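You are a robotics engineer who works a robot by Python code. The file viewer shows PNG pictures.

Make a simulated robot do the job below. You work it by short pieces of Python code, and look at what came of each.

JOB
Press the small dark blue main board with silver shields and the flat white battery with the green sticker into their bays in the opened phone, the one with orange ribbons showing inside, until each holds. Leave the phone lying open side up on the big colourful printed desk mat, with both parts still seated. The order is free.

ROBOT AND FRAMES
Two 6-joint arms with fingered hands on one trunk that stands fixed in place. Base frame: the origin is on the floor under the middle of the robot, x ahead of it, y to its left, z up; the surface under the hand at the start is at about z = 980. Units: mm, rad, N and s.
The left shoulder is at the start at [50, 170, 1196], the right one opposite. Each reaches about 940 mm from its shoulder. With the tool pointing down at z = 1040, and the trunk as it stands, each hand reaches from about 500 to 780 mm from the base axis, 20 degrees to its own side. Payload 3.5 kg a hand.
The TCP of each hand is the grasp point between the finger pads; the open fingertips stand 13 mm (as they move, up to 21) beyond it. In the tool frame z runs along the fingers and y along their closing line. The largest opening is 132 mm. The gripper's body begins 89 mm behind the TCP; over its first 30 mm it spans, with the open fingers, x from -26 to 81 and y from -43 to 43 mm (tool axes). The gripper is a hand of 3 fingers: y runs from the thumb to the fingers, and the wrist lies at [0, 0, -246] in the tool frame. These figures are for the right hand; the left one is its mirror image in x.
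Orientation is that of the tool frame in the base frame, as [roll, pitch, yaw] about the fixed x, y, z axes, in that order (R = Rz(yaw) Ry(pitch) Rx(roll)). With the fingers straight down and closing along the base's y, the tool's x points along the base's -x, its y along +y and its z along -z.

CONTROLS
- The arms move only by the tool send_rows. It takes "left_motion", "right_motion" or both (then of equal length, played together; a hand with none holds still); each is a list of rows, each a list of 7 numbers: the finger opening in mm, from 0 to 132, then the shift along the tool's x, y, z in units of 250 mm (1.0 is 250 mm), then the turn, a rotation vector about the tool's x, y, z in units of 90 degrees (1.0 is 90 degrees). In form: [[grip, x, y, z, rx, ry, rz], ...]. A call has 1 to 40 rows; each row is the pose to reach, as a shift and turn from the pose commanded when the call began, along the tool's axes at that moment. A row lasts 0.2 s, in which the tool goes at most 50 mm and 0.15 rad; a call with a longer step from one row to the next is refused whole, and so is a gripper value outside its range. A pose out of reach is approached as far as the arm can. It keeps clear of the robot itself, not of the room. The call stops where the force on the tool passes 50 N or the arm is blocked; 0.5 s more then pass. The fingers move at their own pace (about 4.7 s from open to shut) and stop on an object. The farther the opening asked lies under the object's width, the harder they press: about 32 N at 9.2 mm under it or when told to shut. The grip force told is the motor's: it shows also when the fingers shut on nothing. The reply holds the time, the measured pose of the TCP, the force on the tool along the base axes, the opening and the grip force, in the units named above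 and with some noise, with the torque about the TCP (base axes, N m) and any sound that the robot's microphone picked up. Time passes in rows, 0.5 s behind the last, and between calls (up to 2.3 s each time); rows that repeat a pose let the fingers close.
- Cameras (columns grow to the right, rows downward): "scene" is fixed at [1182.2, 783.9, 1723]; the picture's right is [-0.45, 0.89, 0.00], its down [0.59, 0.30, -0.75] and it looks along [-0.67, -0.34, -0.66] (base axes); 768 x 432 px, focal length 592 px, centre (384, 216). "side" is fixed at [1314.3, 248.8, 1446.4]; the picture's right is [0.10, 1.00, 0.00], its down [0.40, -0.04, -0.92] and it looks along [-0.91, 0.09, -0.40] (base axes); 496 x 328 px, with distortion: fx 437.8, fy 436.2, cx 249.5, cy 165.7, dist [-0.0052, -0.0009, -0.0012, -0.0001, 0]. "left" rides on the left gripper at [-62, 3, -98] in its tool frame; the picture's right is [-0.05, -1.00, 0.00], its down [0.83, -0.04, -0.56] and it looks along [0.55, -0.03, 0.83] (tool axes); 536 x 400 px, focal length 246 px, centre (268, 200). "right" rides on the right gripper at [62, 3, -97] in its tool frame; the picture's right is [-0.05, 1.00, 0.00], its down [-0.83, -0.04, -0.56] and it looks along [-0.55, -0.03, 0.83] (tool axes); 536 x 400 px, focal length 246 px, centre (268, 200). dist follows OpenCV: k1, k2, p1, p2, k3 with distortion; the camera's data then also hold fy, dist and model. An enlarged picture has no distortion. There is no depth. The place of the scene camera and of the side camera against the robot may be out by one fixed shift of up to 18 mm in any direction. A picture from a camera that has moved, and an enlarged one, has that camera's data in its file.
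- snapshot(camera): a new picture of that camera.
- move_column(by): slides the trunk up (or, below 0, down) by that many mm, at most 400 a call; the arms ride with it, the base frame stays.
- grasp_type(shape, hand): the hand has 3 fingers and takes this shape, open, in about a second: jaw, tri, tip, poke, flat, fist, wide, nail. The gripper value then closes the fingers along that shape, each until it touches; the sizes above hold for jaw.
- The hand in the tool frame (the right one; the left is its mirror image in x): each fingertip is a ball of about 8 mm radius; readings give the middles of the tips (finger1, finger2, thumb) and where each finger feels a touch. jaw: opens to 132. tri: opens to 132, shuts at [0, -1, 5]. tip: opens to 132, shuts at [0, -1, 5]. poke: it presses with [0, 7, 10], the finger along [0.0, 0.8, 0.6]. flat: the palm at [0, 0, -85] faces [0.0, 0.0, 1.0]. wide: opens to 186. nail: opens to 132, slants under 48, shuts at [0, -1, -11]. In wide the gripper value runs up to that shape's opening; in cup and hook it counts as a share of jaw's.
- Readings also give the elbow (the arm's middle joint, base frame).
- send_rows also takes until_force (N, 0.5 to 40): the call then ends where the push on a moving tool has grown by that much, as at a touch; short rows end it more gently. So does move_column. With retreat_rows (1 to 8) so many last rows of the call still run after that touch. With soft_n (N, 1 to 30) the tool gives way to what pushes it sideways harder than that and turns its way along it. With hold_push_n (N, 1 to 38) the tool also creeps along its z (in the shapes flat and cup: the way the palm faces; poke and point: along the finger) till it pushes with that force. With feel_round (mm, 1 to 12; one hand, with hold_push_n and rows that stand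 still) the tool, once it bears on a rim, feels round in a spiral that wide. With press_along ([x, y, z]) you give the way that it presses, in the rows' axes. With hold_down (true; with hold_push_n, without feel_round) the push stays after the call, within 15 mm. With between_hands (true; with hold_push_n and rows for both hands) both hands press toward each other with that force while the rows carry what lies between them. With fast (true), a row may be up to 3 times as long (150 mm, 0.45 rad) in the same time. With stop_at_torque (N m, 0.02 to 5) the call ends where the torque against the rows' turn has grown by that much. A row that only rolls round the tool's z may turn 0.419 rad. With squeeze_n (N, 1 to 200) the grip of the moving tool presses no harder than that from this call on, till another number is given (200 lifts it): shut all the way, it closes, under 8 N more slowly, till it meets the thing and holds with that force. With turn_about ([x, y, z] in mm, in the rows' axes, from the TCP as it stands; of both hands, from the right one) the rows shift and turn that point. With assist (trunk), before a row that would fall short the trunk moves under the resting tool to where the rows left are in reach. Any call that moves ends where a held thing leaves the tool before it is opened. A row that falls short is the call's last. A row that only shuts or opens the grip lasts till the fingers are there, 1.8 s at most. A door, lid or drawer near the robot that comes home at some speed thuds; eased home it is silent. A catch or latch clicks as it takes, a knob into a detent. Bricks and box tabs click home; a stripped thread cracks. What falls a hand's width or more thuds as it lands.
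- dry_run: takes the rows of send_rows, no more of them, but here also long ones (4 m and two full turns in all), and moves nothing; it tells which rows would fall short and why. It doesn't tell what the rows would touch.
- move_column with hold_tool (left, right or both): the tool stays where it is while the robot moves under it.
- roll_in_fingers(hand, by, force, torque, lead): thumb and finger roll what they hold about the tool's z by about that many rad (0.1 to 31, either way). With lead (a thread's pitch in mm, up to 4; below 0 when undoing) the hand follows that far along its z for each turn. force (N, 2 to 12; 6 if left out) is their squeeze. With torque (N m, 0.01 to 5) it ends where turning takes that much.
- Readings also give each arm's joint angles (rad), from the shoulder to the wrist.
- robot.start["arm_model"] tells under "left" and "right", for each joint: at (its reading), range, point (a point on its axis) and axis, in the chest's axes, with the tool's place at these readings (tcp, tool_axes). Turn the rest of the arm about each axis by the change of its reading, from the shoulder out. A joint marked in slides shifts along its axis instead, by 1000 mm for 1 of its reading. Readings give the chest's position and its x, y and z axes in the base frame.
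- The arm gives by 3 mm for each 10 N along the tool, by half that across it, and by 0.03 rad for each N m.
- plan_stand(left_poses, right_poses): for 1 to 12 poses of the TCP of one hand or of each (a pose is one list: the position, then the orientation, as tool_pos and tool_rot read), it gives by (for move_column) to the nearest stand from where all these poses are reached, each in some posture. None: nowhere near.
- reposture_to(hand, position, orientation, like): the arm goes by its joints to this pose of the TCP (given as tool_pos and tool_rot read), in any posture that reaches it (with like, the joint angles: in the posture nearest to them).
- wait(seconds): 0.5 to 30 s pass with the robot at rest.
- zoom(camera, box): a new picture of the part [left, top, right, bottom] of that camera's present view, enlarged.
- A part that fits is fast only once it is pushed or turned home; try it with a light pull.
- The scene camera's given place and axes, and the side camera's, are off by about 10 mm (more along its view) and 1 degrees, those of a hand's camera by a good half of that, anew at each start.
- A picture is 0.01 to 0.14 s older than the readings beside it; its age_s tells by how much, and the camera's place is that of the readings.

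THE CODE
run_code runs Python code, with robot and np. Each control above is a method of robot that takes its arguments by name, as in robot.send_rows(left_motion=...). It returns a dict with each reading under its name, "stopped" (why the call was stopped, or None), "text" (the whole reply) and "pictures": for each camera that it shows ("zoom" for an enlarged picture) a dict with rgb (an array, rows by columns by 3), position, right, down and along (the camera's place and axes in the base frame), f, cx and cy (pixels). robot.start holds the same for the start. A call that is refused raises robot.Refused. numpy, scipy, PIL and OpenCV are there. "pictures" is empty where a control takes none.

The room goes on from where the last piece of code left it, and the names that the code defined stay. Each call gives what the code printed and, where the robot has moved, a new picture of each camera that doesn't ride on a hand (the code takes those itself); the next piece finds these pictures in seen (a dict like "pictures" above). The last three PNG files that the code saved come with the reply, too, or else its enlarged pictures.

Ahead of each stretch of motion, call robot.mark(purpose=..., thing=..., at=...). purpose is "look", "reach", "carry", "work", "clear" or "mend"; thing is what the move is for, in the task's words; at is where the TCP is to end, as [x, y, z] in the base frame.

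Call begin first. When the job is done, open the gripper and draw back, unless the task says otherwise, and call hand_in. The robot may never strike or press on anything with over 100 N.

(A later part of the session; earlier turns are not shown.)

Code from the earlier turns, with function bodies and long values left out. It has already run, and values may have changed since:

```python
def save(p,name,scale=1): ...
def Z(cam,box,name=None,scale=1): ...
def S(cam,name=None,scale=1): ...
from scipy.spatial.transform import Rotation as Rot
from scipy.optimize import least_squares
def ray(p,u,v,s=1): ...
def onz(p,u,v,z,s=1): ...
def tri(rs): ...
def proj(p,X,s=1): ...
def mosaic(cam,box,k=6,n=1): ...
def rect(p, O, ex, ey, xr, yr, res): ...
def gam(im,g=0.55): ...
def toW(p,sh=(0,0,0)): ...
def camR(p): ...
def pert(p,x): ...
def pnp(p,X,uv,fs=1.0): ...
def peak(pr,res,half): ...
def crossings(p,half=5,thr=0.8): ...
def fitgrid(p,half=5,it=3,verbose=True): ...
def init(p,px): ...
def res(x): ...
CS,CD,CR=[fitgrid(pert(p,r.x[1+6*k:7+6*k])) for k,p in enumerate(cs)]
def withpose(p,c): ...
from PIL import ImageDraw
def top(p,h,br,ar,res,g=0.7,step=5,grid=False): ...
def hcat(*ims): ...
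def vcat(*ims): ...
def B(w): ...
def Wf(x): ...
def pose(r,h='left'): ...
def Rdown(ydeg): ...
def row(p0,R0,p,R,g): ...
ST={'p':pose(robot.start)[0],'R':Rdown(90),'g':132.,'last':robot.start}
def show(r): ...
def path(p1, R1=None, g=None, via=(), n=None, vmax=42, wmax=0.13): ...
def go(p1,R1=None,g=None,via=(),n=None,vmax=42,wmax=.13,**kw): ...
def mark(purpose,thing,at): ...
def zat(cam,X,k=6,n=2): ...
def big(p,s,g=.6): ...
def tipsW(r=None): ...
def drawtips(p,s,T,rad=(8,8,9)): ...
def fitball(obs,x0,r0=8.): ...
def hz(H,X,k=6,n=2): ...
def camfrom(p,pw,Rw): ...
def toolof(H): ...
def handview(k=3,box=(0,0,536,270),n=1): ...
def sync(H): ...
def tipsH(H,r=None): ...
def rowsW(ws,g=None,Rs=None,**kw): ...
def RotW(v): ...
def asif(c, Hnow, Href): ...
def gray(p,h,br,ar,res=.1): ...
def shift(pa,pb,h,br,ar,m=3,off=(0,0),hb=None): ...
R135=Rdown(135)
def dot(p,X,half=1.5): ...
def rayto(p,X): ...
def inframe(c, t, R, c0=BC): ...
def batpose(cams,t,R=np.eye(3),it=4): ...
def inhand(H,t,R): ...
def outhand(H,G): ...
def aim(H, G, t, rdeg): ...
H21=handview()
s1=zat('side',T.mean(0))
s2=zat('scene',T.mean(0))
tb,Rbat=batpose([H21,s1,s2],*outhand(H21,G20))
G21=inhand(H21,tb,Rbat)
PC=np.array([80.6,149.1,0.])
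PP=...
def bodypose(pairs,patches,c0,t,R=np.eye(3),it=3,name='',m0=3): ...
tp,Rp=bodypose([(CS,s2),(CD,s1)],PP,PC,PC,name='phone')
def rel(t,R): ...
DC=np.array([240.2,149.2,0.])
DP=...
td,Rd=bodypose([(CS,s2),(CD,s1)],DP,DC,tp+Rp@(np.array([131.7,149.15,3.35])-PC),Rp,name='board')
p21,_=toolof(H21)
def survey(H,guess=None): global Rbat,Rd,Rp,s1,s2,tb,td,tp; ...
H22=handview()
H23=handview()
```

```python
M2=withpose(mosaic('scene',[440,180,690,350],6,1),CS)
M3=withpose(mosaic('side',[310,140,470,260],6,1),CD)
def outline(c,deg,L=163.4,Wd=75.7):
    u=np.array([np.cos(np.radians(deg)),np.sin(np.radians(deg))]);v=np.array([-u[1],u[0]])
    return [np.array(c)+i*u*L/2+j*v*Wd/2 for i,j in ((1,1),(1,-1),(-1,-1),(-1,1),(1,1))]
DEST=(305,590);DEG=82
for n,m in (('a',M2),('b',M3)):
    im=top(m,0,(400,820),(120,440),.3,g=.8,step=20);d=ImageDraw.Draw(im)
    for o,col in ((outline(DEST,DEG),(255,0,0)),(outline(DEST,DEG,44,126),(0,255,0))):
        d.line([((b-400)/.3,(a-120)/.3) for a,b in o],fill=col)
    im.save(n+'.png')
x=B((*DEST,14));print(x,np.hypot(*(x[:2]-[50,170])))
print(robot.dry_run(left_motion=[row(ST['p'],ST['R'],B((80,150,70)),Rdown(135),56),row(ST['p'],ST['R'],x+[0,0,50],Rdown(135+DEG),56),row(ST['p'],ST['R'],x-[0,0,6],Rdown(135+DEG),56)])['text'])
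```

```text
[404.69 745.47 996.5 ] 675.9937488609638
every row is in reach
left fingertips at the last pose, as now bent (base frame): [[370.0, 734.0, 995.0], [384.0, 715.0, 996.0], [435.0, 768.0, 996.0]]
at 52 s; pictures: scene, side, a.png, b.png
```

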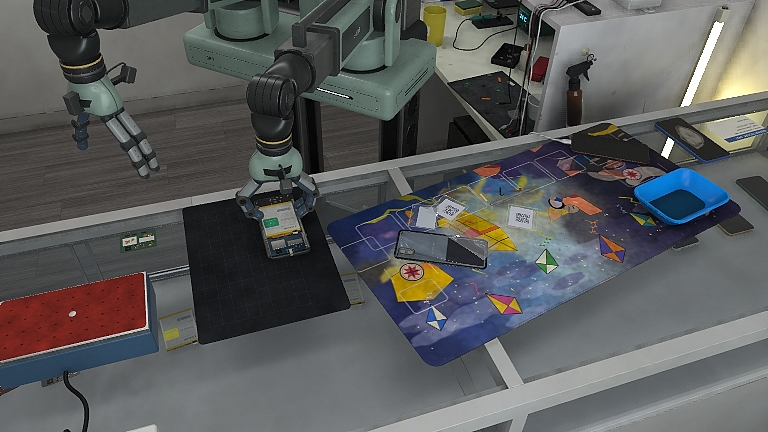

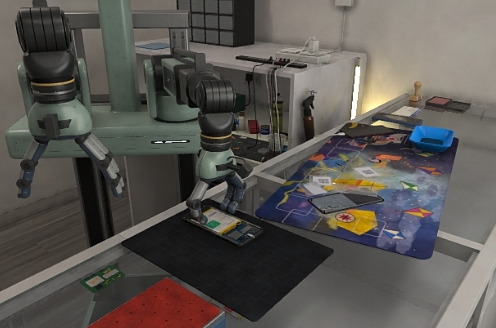

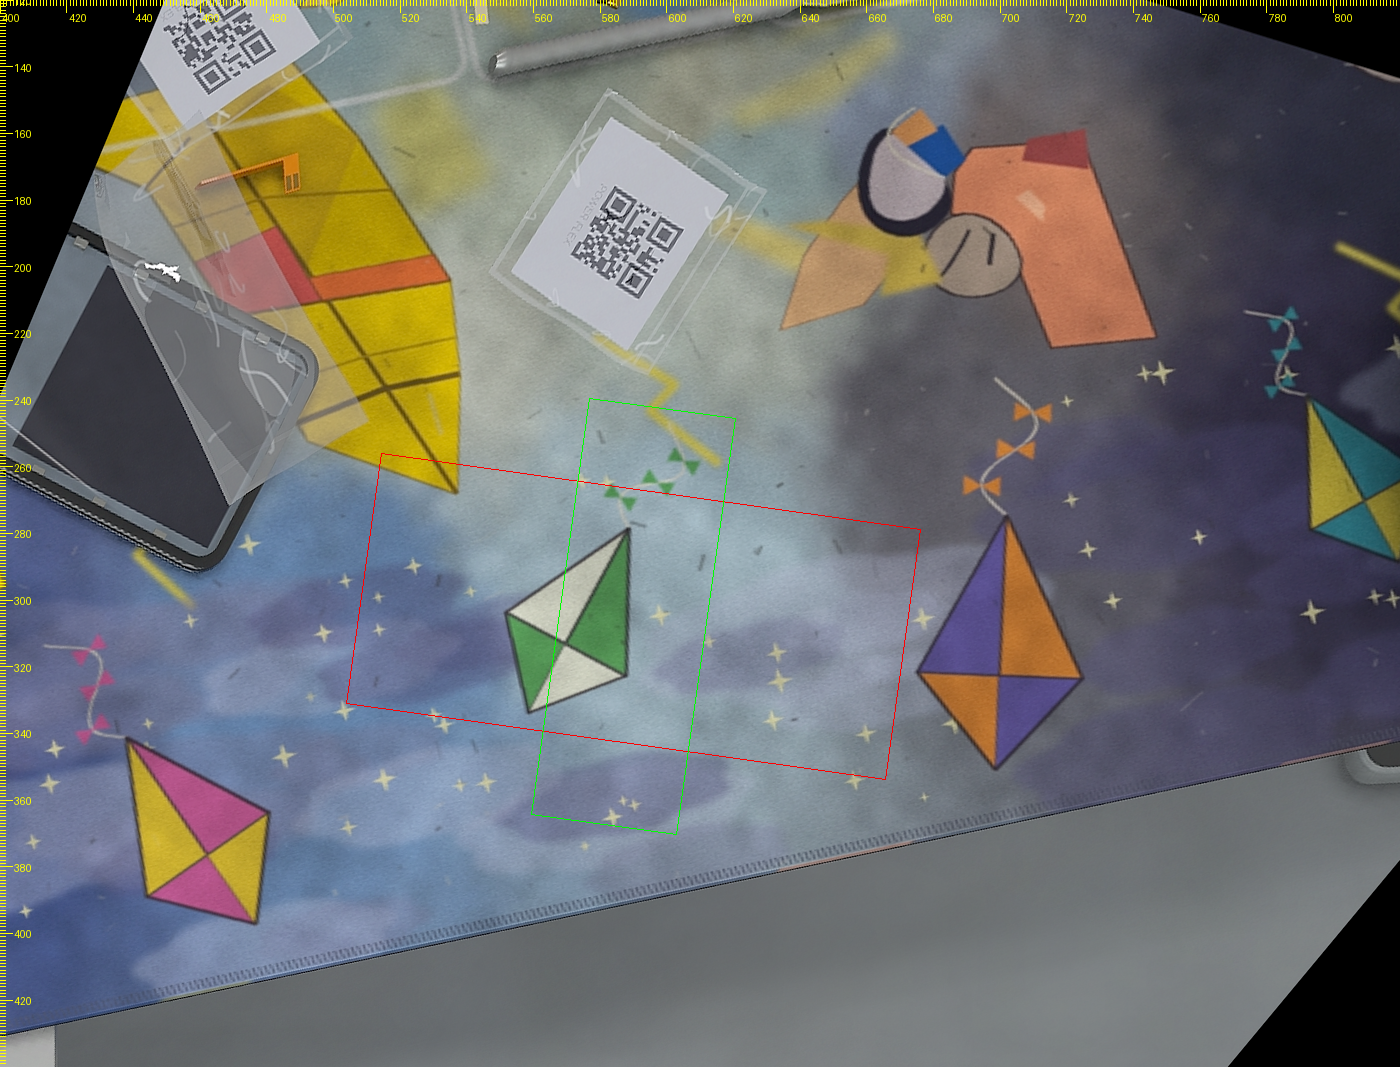

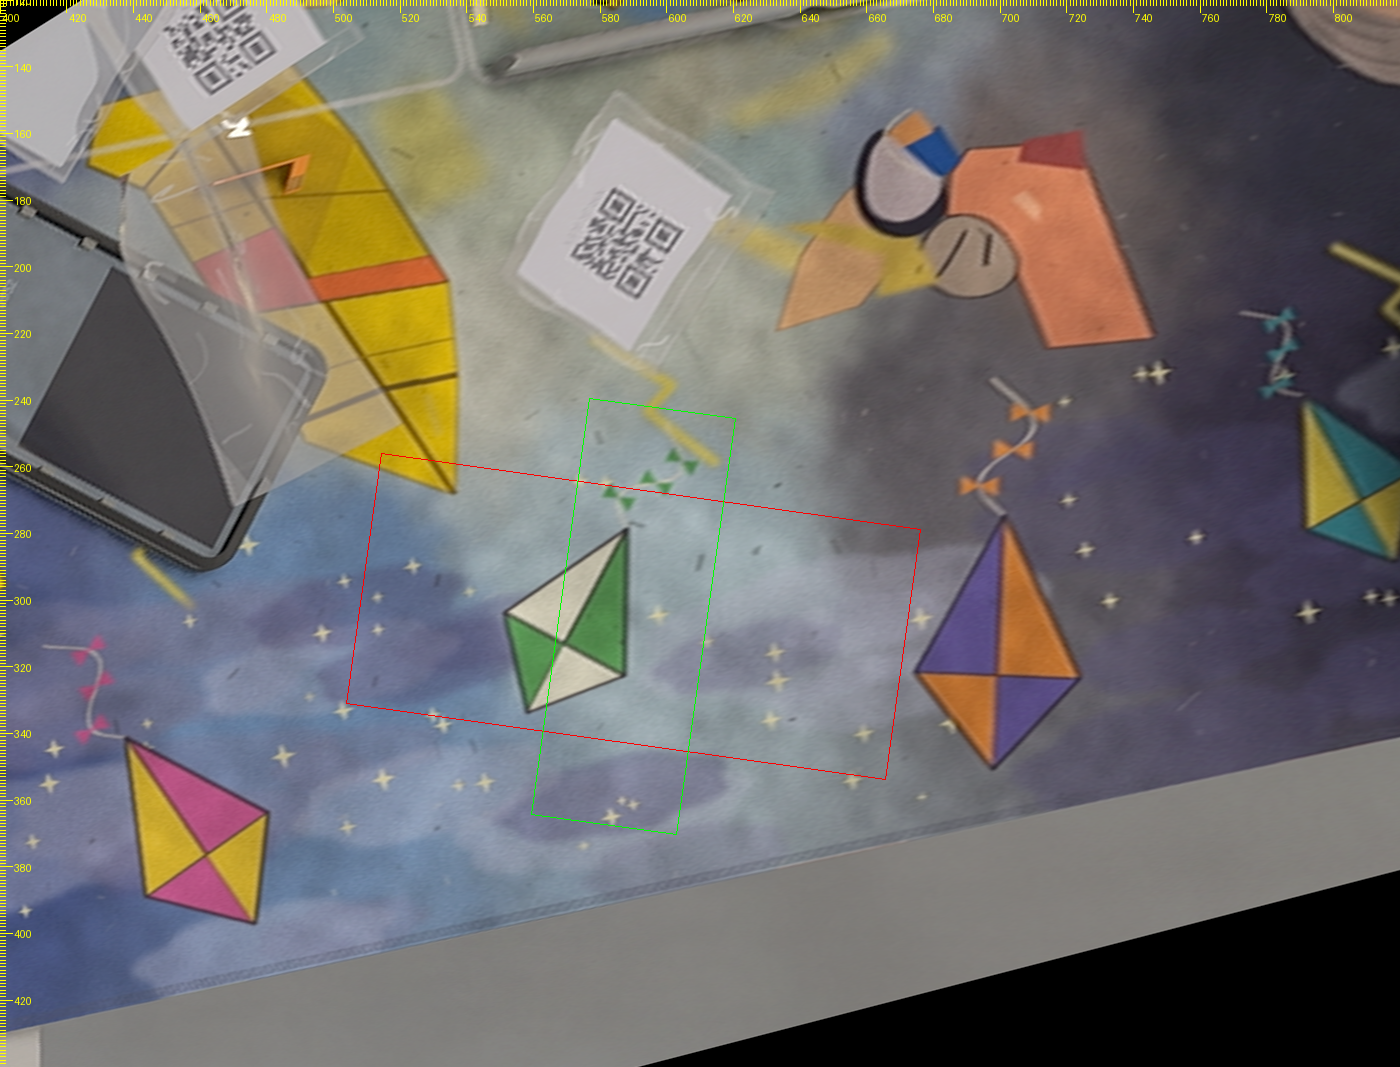

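```python
sync(H23)
mark('reach','phone',B((78.5,149.8,13)))
Rg=RotW([.3,0,.3])@R135
r=go(B((78.5,149.8,32)),Rg,via=[B((68,151,28))],n=3)
show(robot.grasp_type(shape='jaw',hand='left'));ST['g']=132
r=rowsW([(78.5,149.8,h) for h in (30,27,24,21,18.5,16.5,15,14,13,12,11,10,9)],g=84,until_force=3)
H24=handview();T=tipsH(H24);print(T)
drawtips(H24,1,T).save('a.png');s1=zat('side',T.mean(0));big(s1,3).save('b.png');s2=zat('scene',T.mean(0));big(s2,2).save('c.png')
```

```text
time_s: 53.0
left_tool_pos: [556.7, 274.3, 1014.8]
left_tool_rot: [3.136, -0.001, -2.351]
left_contact_force: [0.3, 0.6, -0.6]
left_ft_torque: [0.01, 0.02, 0.02]
left_grip_width: 56.1
left_grip_force: 0.1
left_shape: nail
left_fingertips: [[-12.2, 35.7, -4.8], [12.0, 35.8, -6.3], [0.0, -36.0, -6.6]]
left_joint angles: [0.201, 1.696, 0.0, 0.103, -0.003, -1.7, 2.161]
left joints allow a turn about the tool's z of: [5.061, -0.698]
  W tcp [ 79.32 149.34  32.3 ] cmd [ 78.5 149.8  32. ] rot err deg [ 0.02  0.06 -0.  ]
  W tips [array([ 91.34, 185.08,  37.29]), array([ 67.14, 185.04,  38.81]), array([ 79.52, 113.31,  38.7 ])]
time_s: 53.9
left_tool_pos: [556.7, 274.3, 1014.8]
left_tool_rot: [3.135, -0.002, -2.349]
left_contact_force: [-0.6, -0.8, 0.5]
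left_ft_torque: [0.01, 0.01, 0.02]
left_grip_width: 126.2
left_grip_force: 0.1
left_shape: jaw
left_fingertips: [[-11.8, 72.7, 5.1], [12.0, 72.6, 5.0], [0.1, -73.5, 3.7]]
left_joint angles: [0.201, 1.696, 0.0, 0.103, -0.003, -1.7, 2.161]
  W tcp [ 79.32 149.34  32.3 ] cmd [ 78.5 149.8  32. ] rot err deg [0.08 0.12 0.11]
  W tips [array([ 90.59, 222.16,  27.66]), array([ 66.79, 221.89,  27.8 ]), array([79.74, 75.87, 28.12])]
time_s: 56.4
left_tool_pos: [557.1, 273.9, 997.5]
left_tool_rot: [3.135, 0.001, -2.348]
left_contact_force: [0.4, -0.4, 0.8]
left_ft_torque: [0.05, 0.03, -0.02]
left_grip_width: 84.2
left_grip_force: 0.1
left_shape: jaw
left_fingertips: [[-12.2, 49.9, 5.1], [12.5, 50.7, 4.8], [0.2, -50.5, 3.7]]
left_touch: [[-11.9, 53.0, 13.8], -, -]
left_joint angles: [0.199, 1.663, 0.0, 0.101, -0.005, -1.669, 2.162]
left joints allow a turn about the tool's z of: [5.061, -0.698]
stopped in row 10 (left hand): the force on the tool changed by as much as was asked; the commanded pose now lies on the row's line, as far along as the tool got
  W tcp [ 79.32 148.78  15.  ] cmd [ 79.32 148.78  15.  ] rot err deg [ 0.08 -0.06  0.17]
  W tips [array([ 91.12, 198.81,  10.24]), array([ 66.41, 199.4 ,  10.52]), array([79.54, 98.3 , 10.97])]
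left n 15 / 15 rms px 0.08 pos [141.8  151.64 105.76]
  true tcp [ 78.65 148.75  14.14] rot vs cmd (a,b,h deg) [ 0.14  0.01 -0.18]
[[ 90.75 198.71   9.42]
 [ 66.05 199.46   9.73]
 [ 78.55  98.28  10.05]]
at 56 s; pictures: scene, side, a.png, b.png, c.png
```

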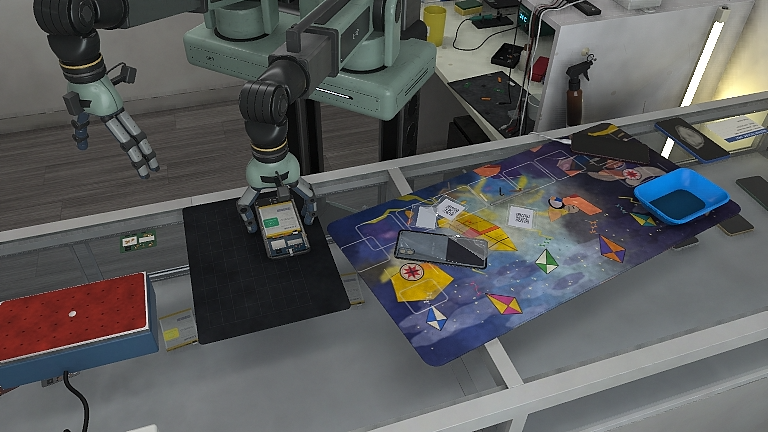

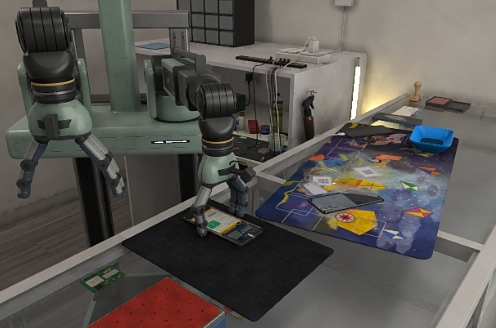

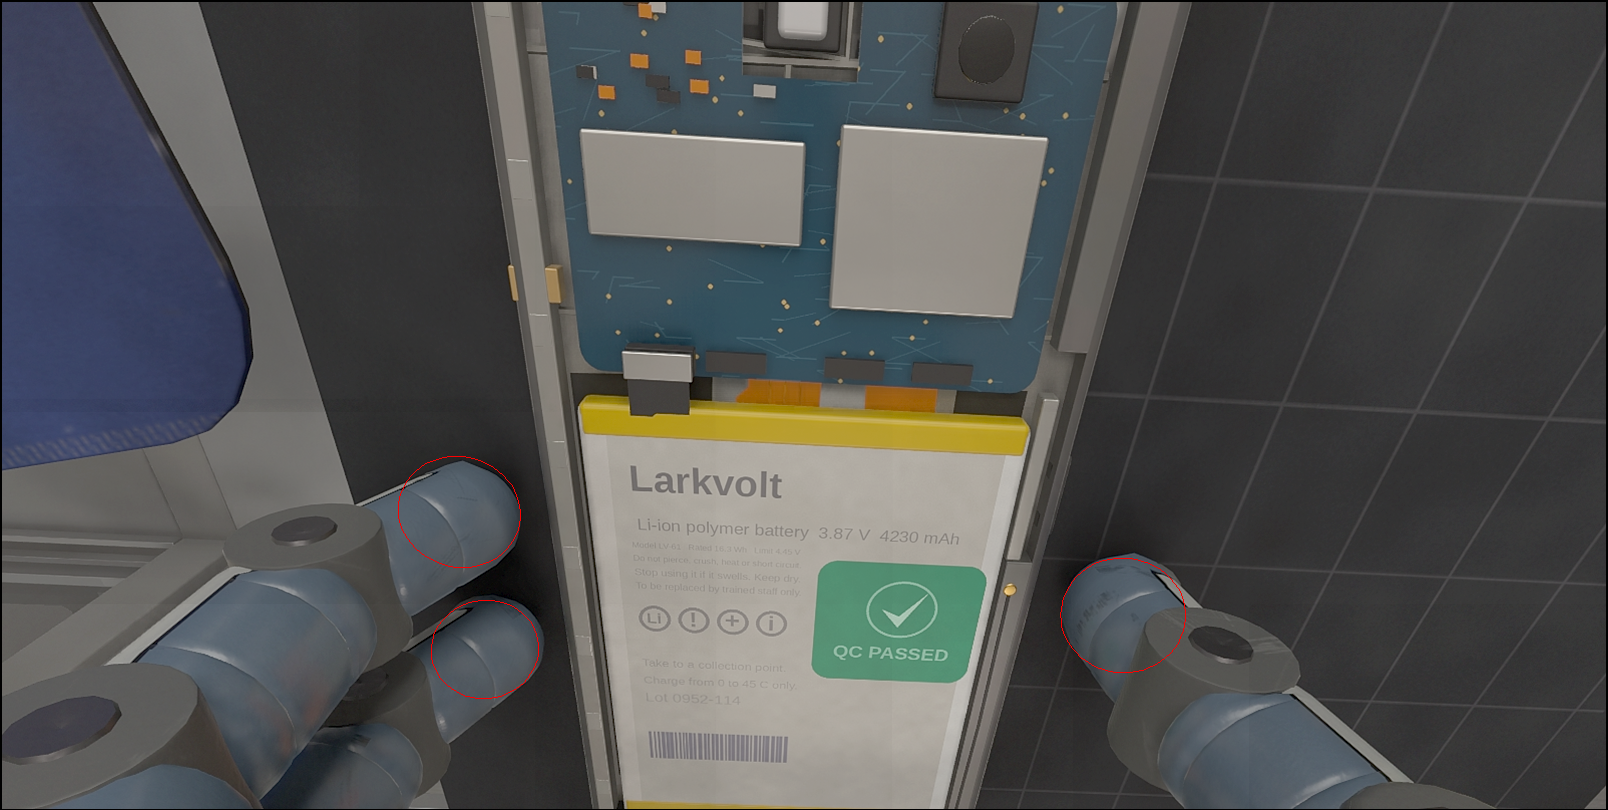

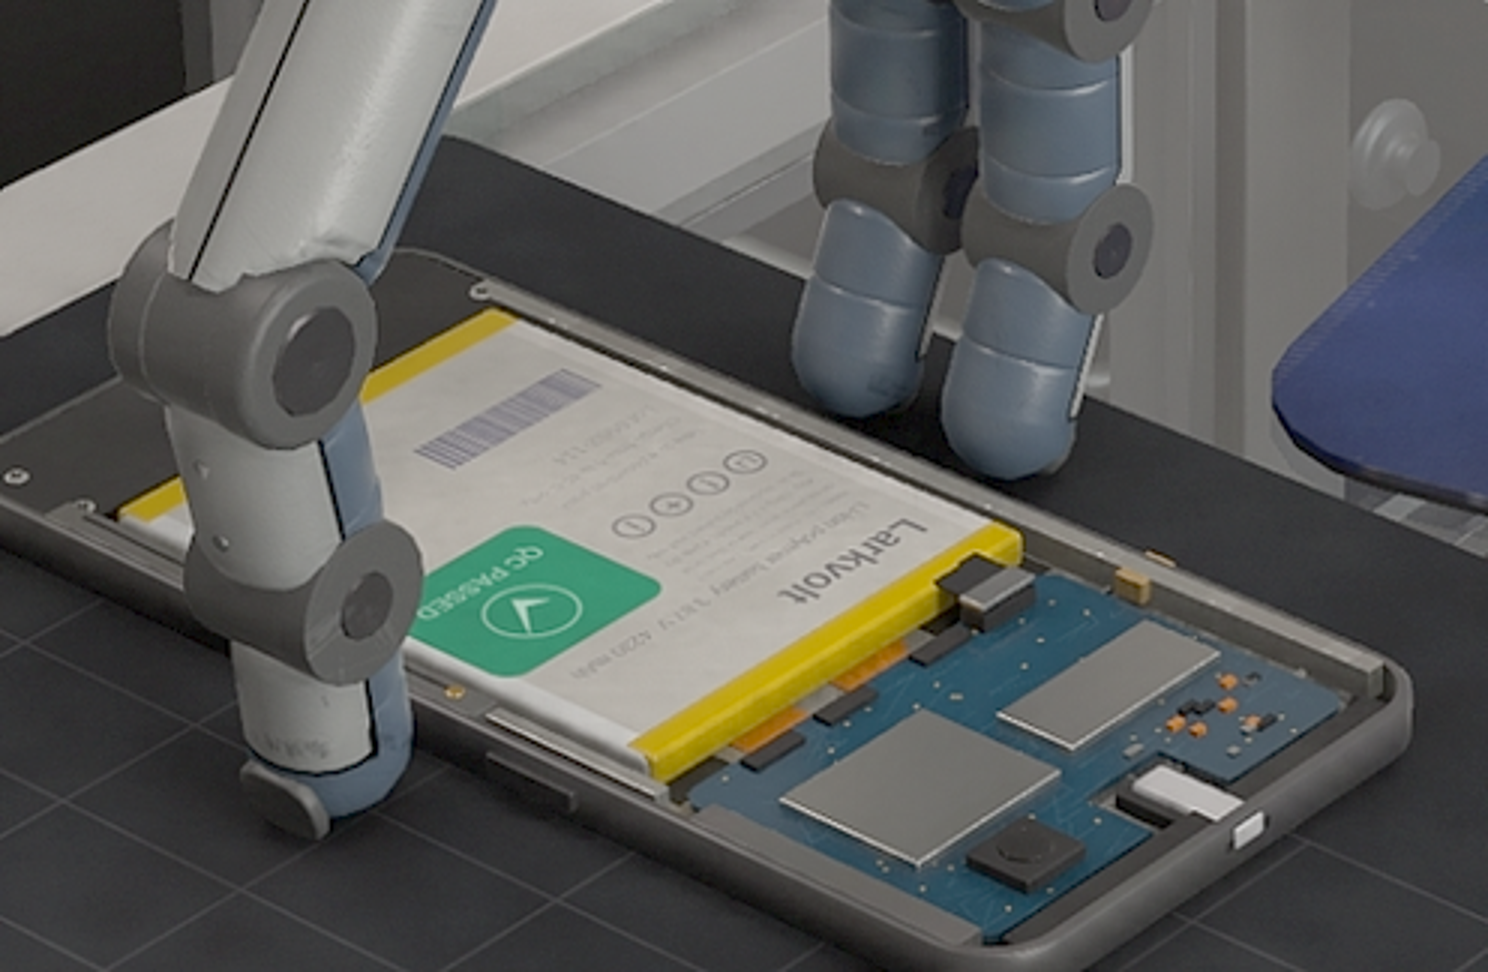

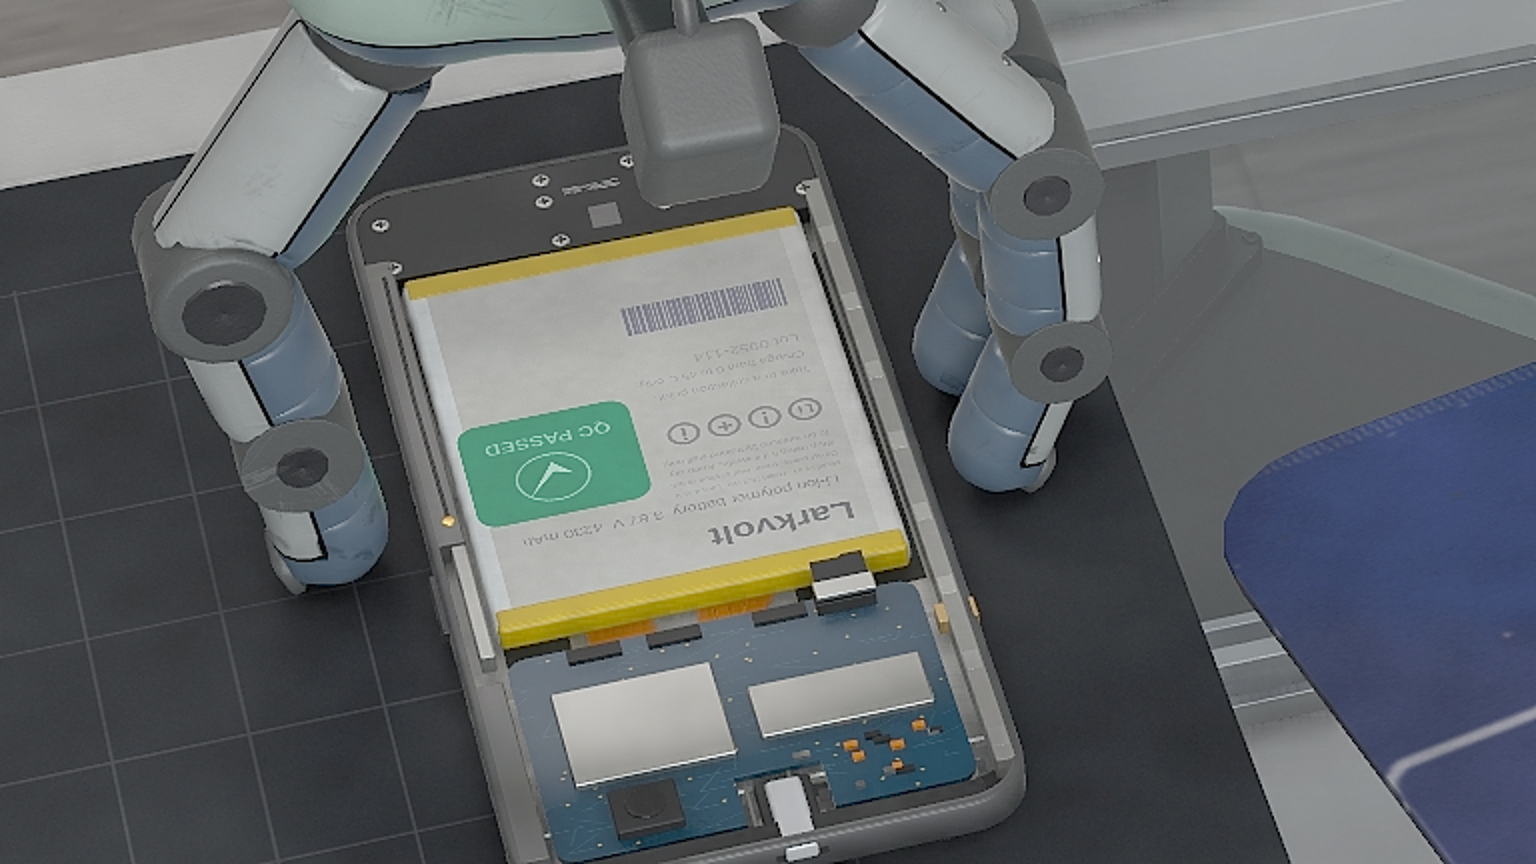

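```python
sync(H24);p24,_=toolof(H24);w=p24+[0,.6,-.8]
r=rowsW([w]*4,g=[84,58,58,58],squeeze_n=10,hold_push_n=5)
H25=handview();T=tipsH(H25);print(T)
drawtips(H25,1,T).save('a.png');survey(H25)
GP=inhand(H25,tp,Rp);print(GP[0])
```

```text
time_s: 57.9
left_tool_pos: [555.2, 275.7, 998.4]
left_tool_rot: [3.135, 0.001, -2.348]
left_contact_force: [-1.4, -0.1, 6.2]
left_mean force: [-1.44, 0.73, 5.11]
left_ft_torque: [0.07, 0.05, 0.02]
left_grip_width: 69.7
left_grip_force: 4.7
left_shape: jaw
left_fingertips: [[-11.3, 41.3, 5.6], [12.3, 42.0, 5.0], [0.4, -44.9, 3.3]]
left_touch: [[-12.2, 36.8, 7.5], [11.4, 37.9, 9.4], [-0.3, -39.1, 7.1]]
left_joint angles: [0.202, 1.663, 0.0, 0.099, -0.005, -1.667, 2.161]
left joints allow a turn about the tool's z of: [5.061, -0.698]
  W tcp [ 79.25 151.39  15.9 ] cmd [ 79.25 151.39  15.9 ] rot err deg [ 0.08 -0.06  0.17]
  W tips [array([ 90.22, 192.82,  10.58]), array([ 66.61, 193.32,  11.16]), array([ 79.22, 106.51,  12.3 ])]
left n 13 / 14 rms px 0.07 pos [141.26 153.59 105.71]
  true tcp [ 78.1  150.67  14.11] rot vs cmd (a,b,h deg) [ 0.13  0.02 -0.17]
[[ 89.3  192.03   8.81]
 [ 65.7  192.67   9.43]
 [ 77.8  105.79  10.47]]
phone [ 81.68 148.97  -0.04] rot deg [ 0.01  0.   -0.02] n 12 med 0.021
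battery bottom centre [ 65.49 149.19   3.16] rot deg [-0.01  0.01  0.08] n 20 med 0.038
board [132.73 149.     3.23] rot deg [ 0.13  0.21 -0.  ] n 11 med 0.024
battery in phone [ 64.41 149.31   3.2 ] [-0.03  0.01  0.11]
board in phone [131.65 149.15   3.27] [0.11 0.21 0.02]
[-3.58 -1.81 14.13]
at 58 s; pictures: scene, side, a.png, b.png, c.png
```

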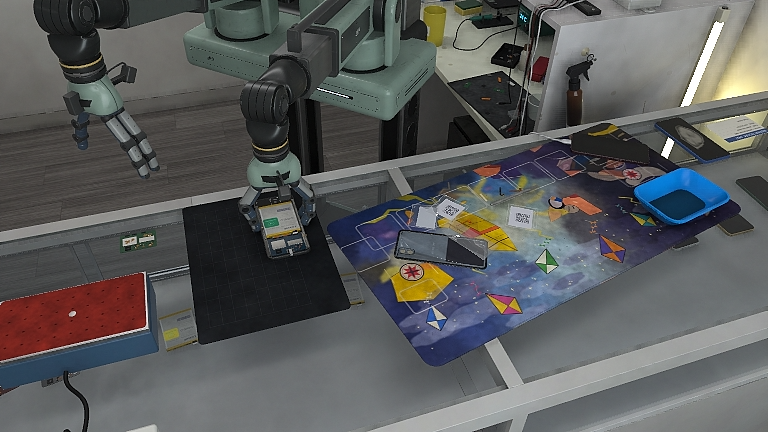

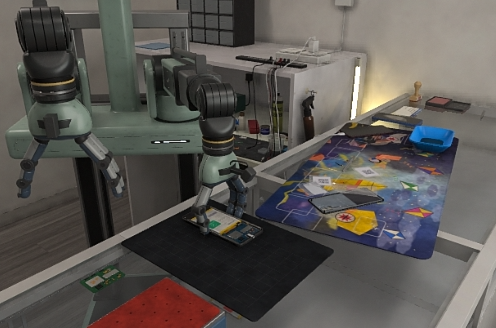

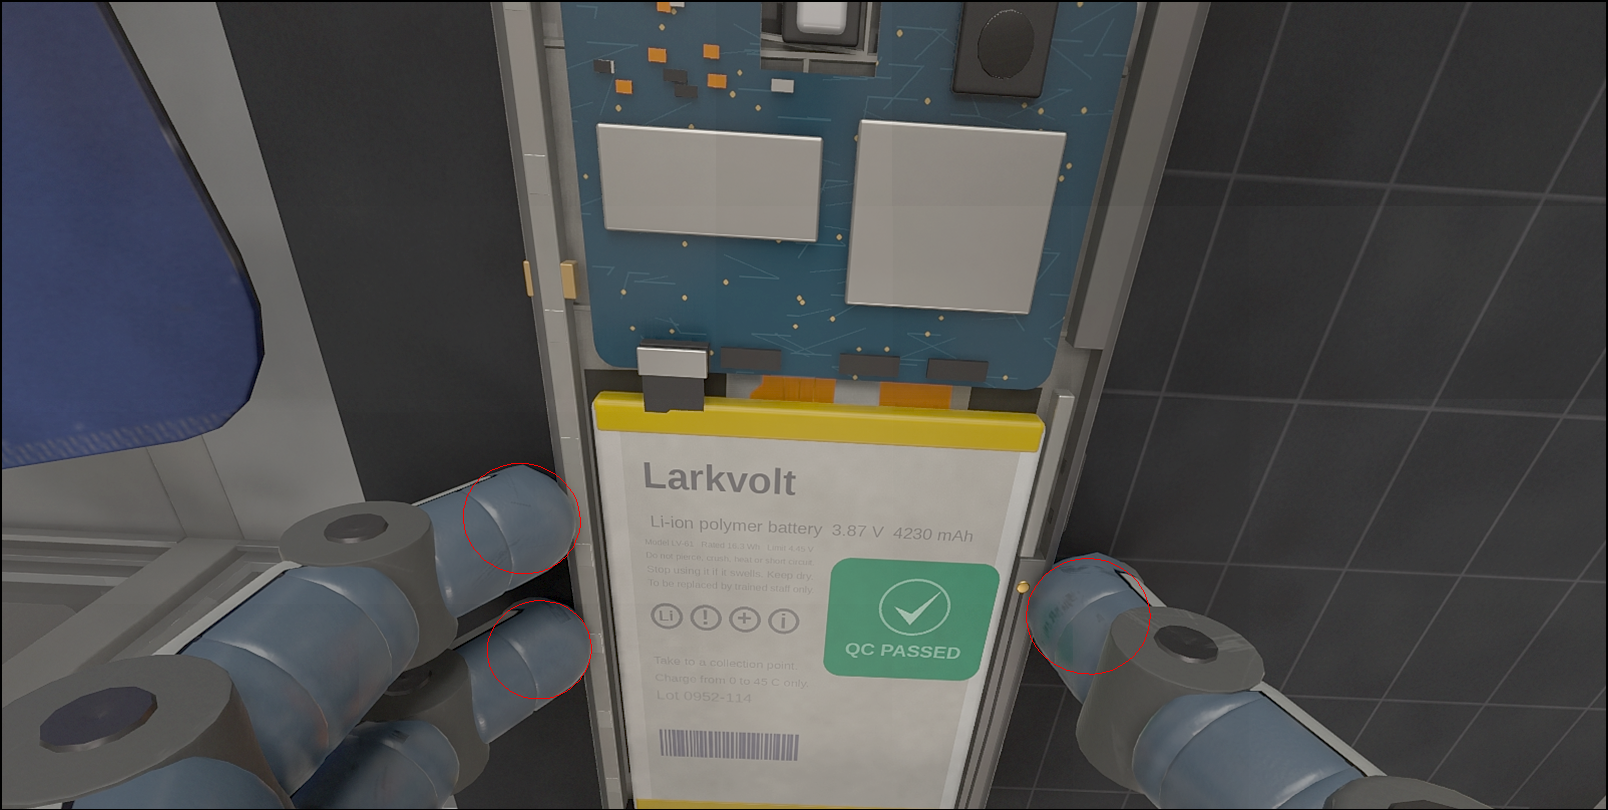

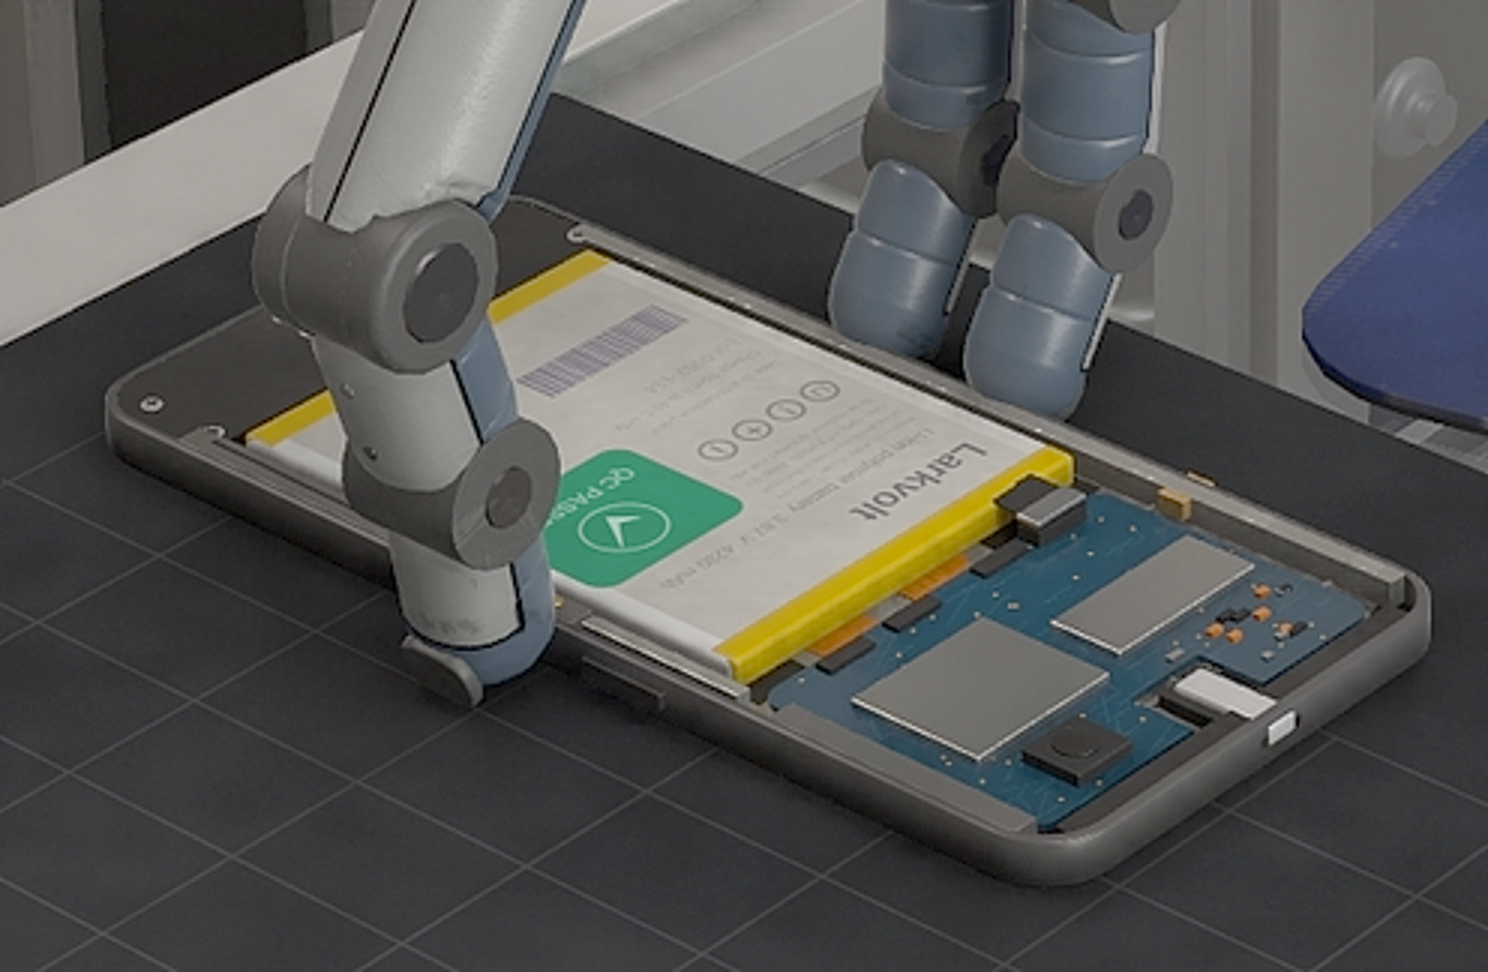

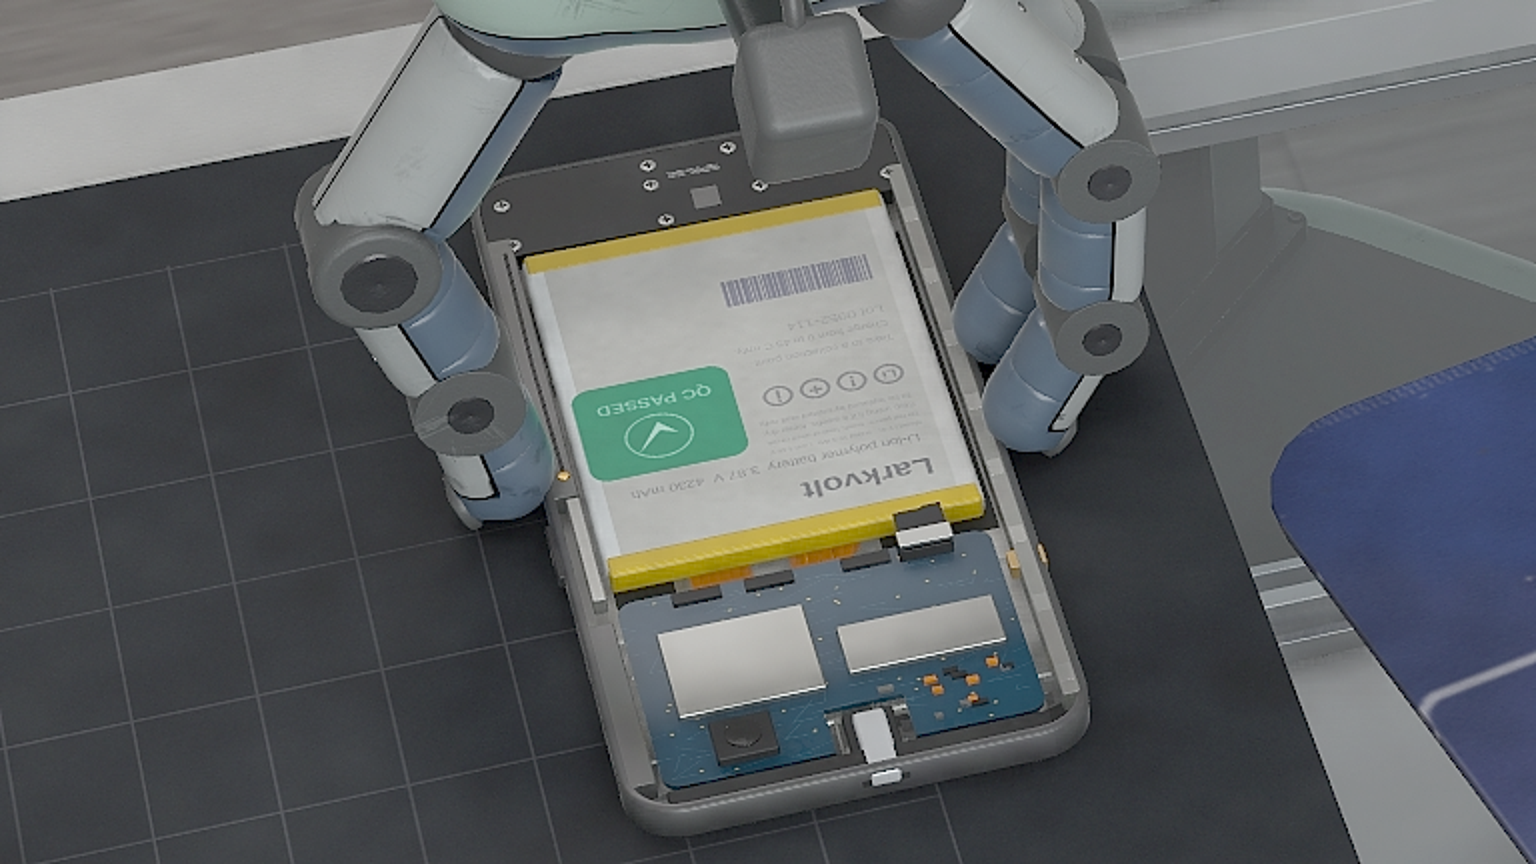

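```python
sync(H25);p25,_=toolof(H25)
DEST=(298,628);DEG=86
mark('carry','phone',B((*DEST,14)))
r=rowsW([p25+[0,0,d] for d in (1,2.5,4.5,7,9)])
H26=handview();T=tipsH(H26);print(T)
drawtips(H26,1,T).save('a.png')
if r['left_grip_force']>1.5: tp,Rp=outhand(H26,GP)
survey(H26)
GP2=inhand(H26,tp,Rp);print(GP[0],GP2[0],np.degrees(Rot.from_matrix(GP2[1]@GP[1].T).as_rotvec()))
```

```text
time_s: 59.7
left_tool_pos: [556.9, 274.4, 1002.9]
left_tool_rot: [3.136, 0.0, -2.347]
left_contact_force: [-0.3, 0.1, 0.3]
left_ft_torque: [0.01, 0.0, -0.01]
left_grip_width: 56.2
left_grip_force: 0.1
left_shape: jaw
left_fingertips: [[-11.3, 35.9, 4.4], [11.9, 35.9, 5.6], [1.0, -39.1, 5.2]]
left_joint angles: [0.201, 1.677, 0.0, 0.099, -0.003, -1.681, 2.161]
left joints allow a turn about the tool's z of: [5.061, -0.698]
stopped in row 5 (left hand): the held thing left the tool; the commanded pose is now the measured one
  W tcp [ 79.53 149.27  20.4 ] cmd [ 79.53 149.27  20.4 ] rot err deg [0.02 0.   0.23]
  W tips [array([ 90.5, 185.3,  16.2]), array([ 67.31, 185.09,  15.  ]), array([ 78.89, 110.19,  14.98])]
left n 16 / 17 rms px 0.05 pos [140.95 152.97 112.96]
  true tcp [ 77.77 149.99  21.36] rot vs cmd (a,b,h deg) [ 0.08  0.02 -0.19]
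[[ 89.   185.94  17.19]
 [ 65.8  185.9   16.  ]
 [ 76.85 110.92  15.9 ]]
phone [ 81.48 146.15   0.01] rot deg [0.05 0.01 0.45] n 12 med 0.022
battery bottom centre [ 65.34 146.22   3.23] rot deg [ 0.01 -0.    0.55] n 18 med 0.044
board [132.51 146.61   3.29] rot deg [0.13 0.23 0.44] n 11 med 0.028
battery in phone [ 64.46 149.29   3.22] [-0.04 -0.01  0.11]
board in phone [131.64 149.16   3.29] [ 0.07  0.22 -0.  ]
[-3.58 -1.81 14.13] [-3.71 -3.98 21.32] [-0.09  0.   -0.5 ]
at 60 s; pictures: scene, side, a.png, b.png, c.png
```

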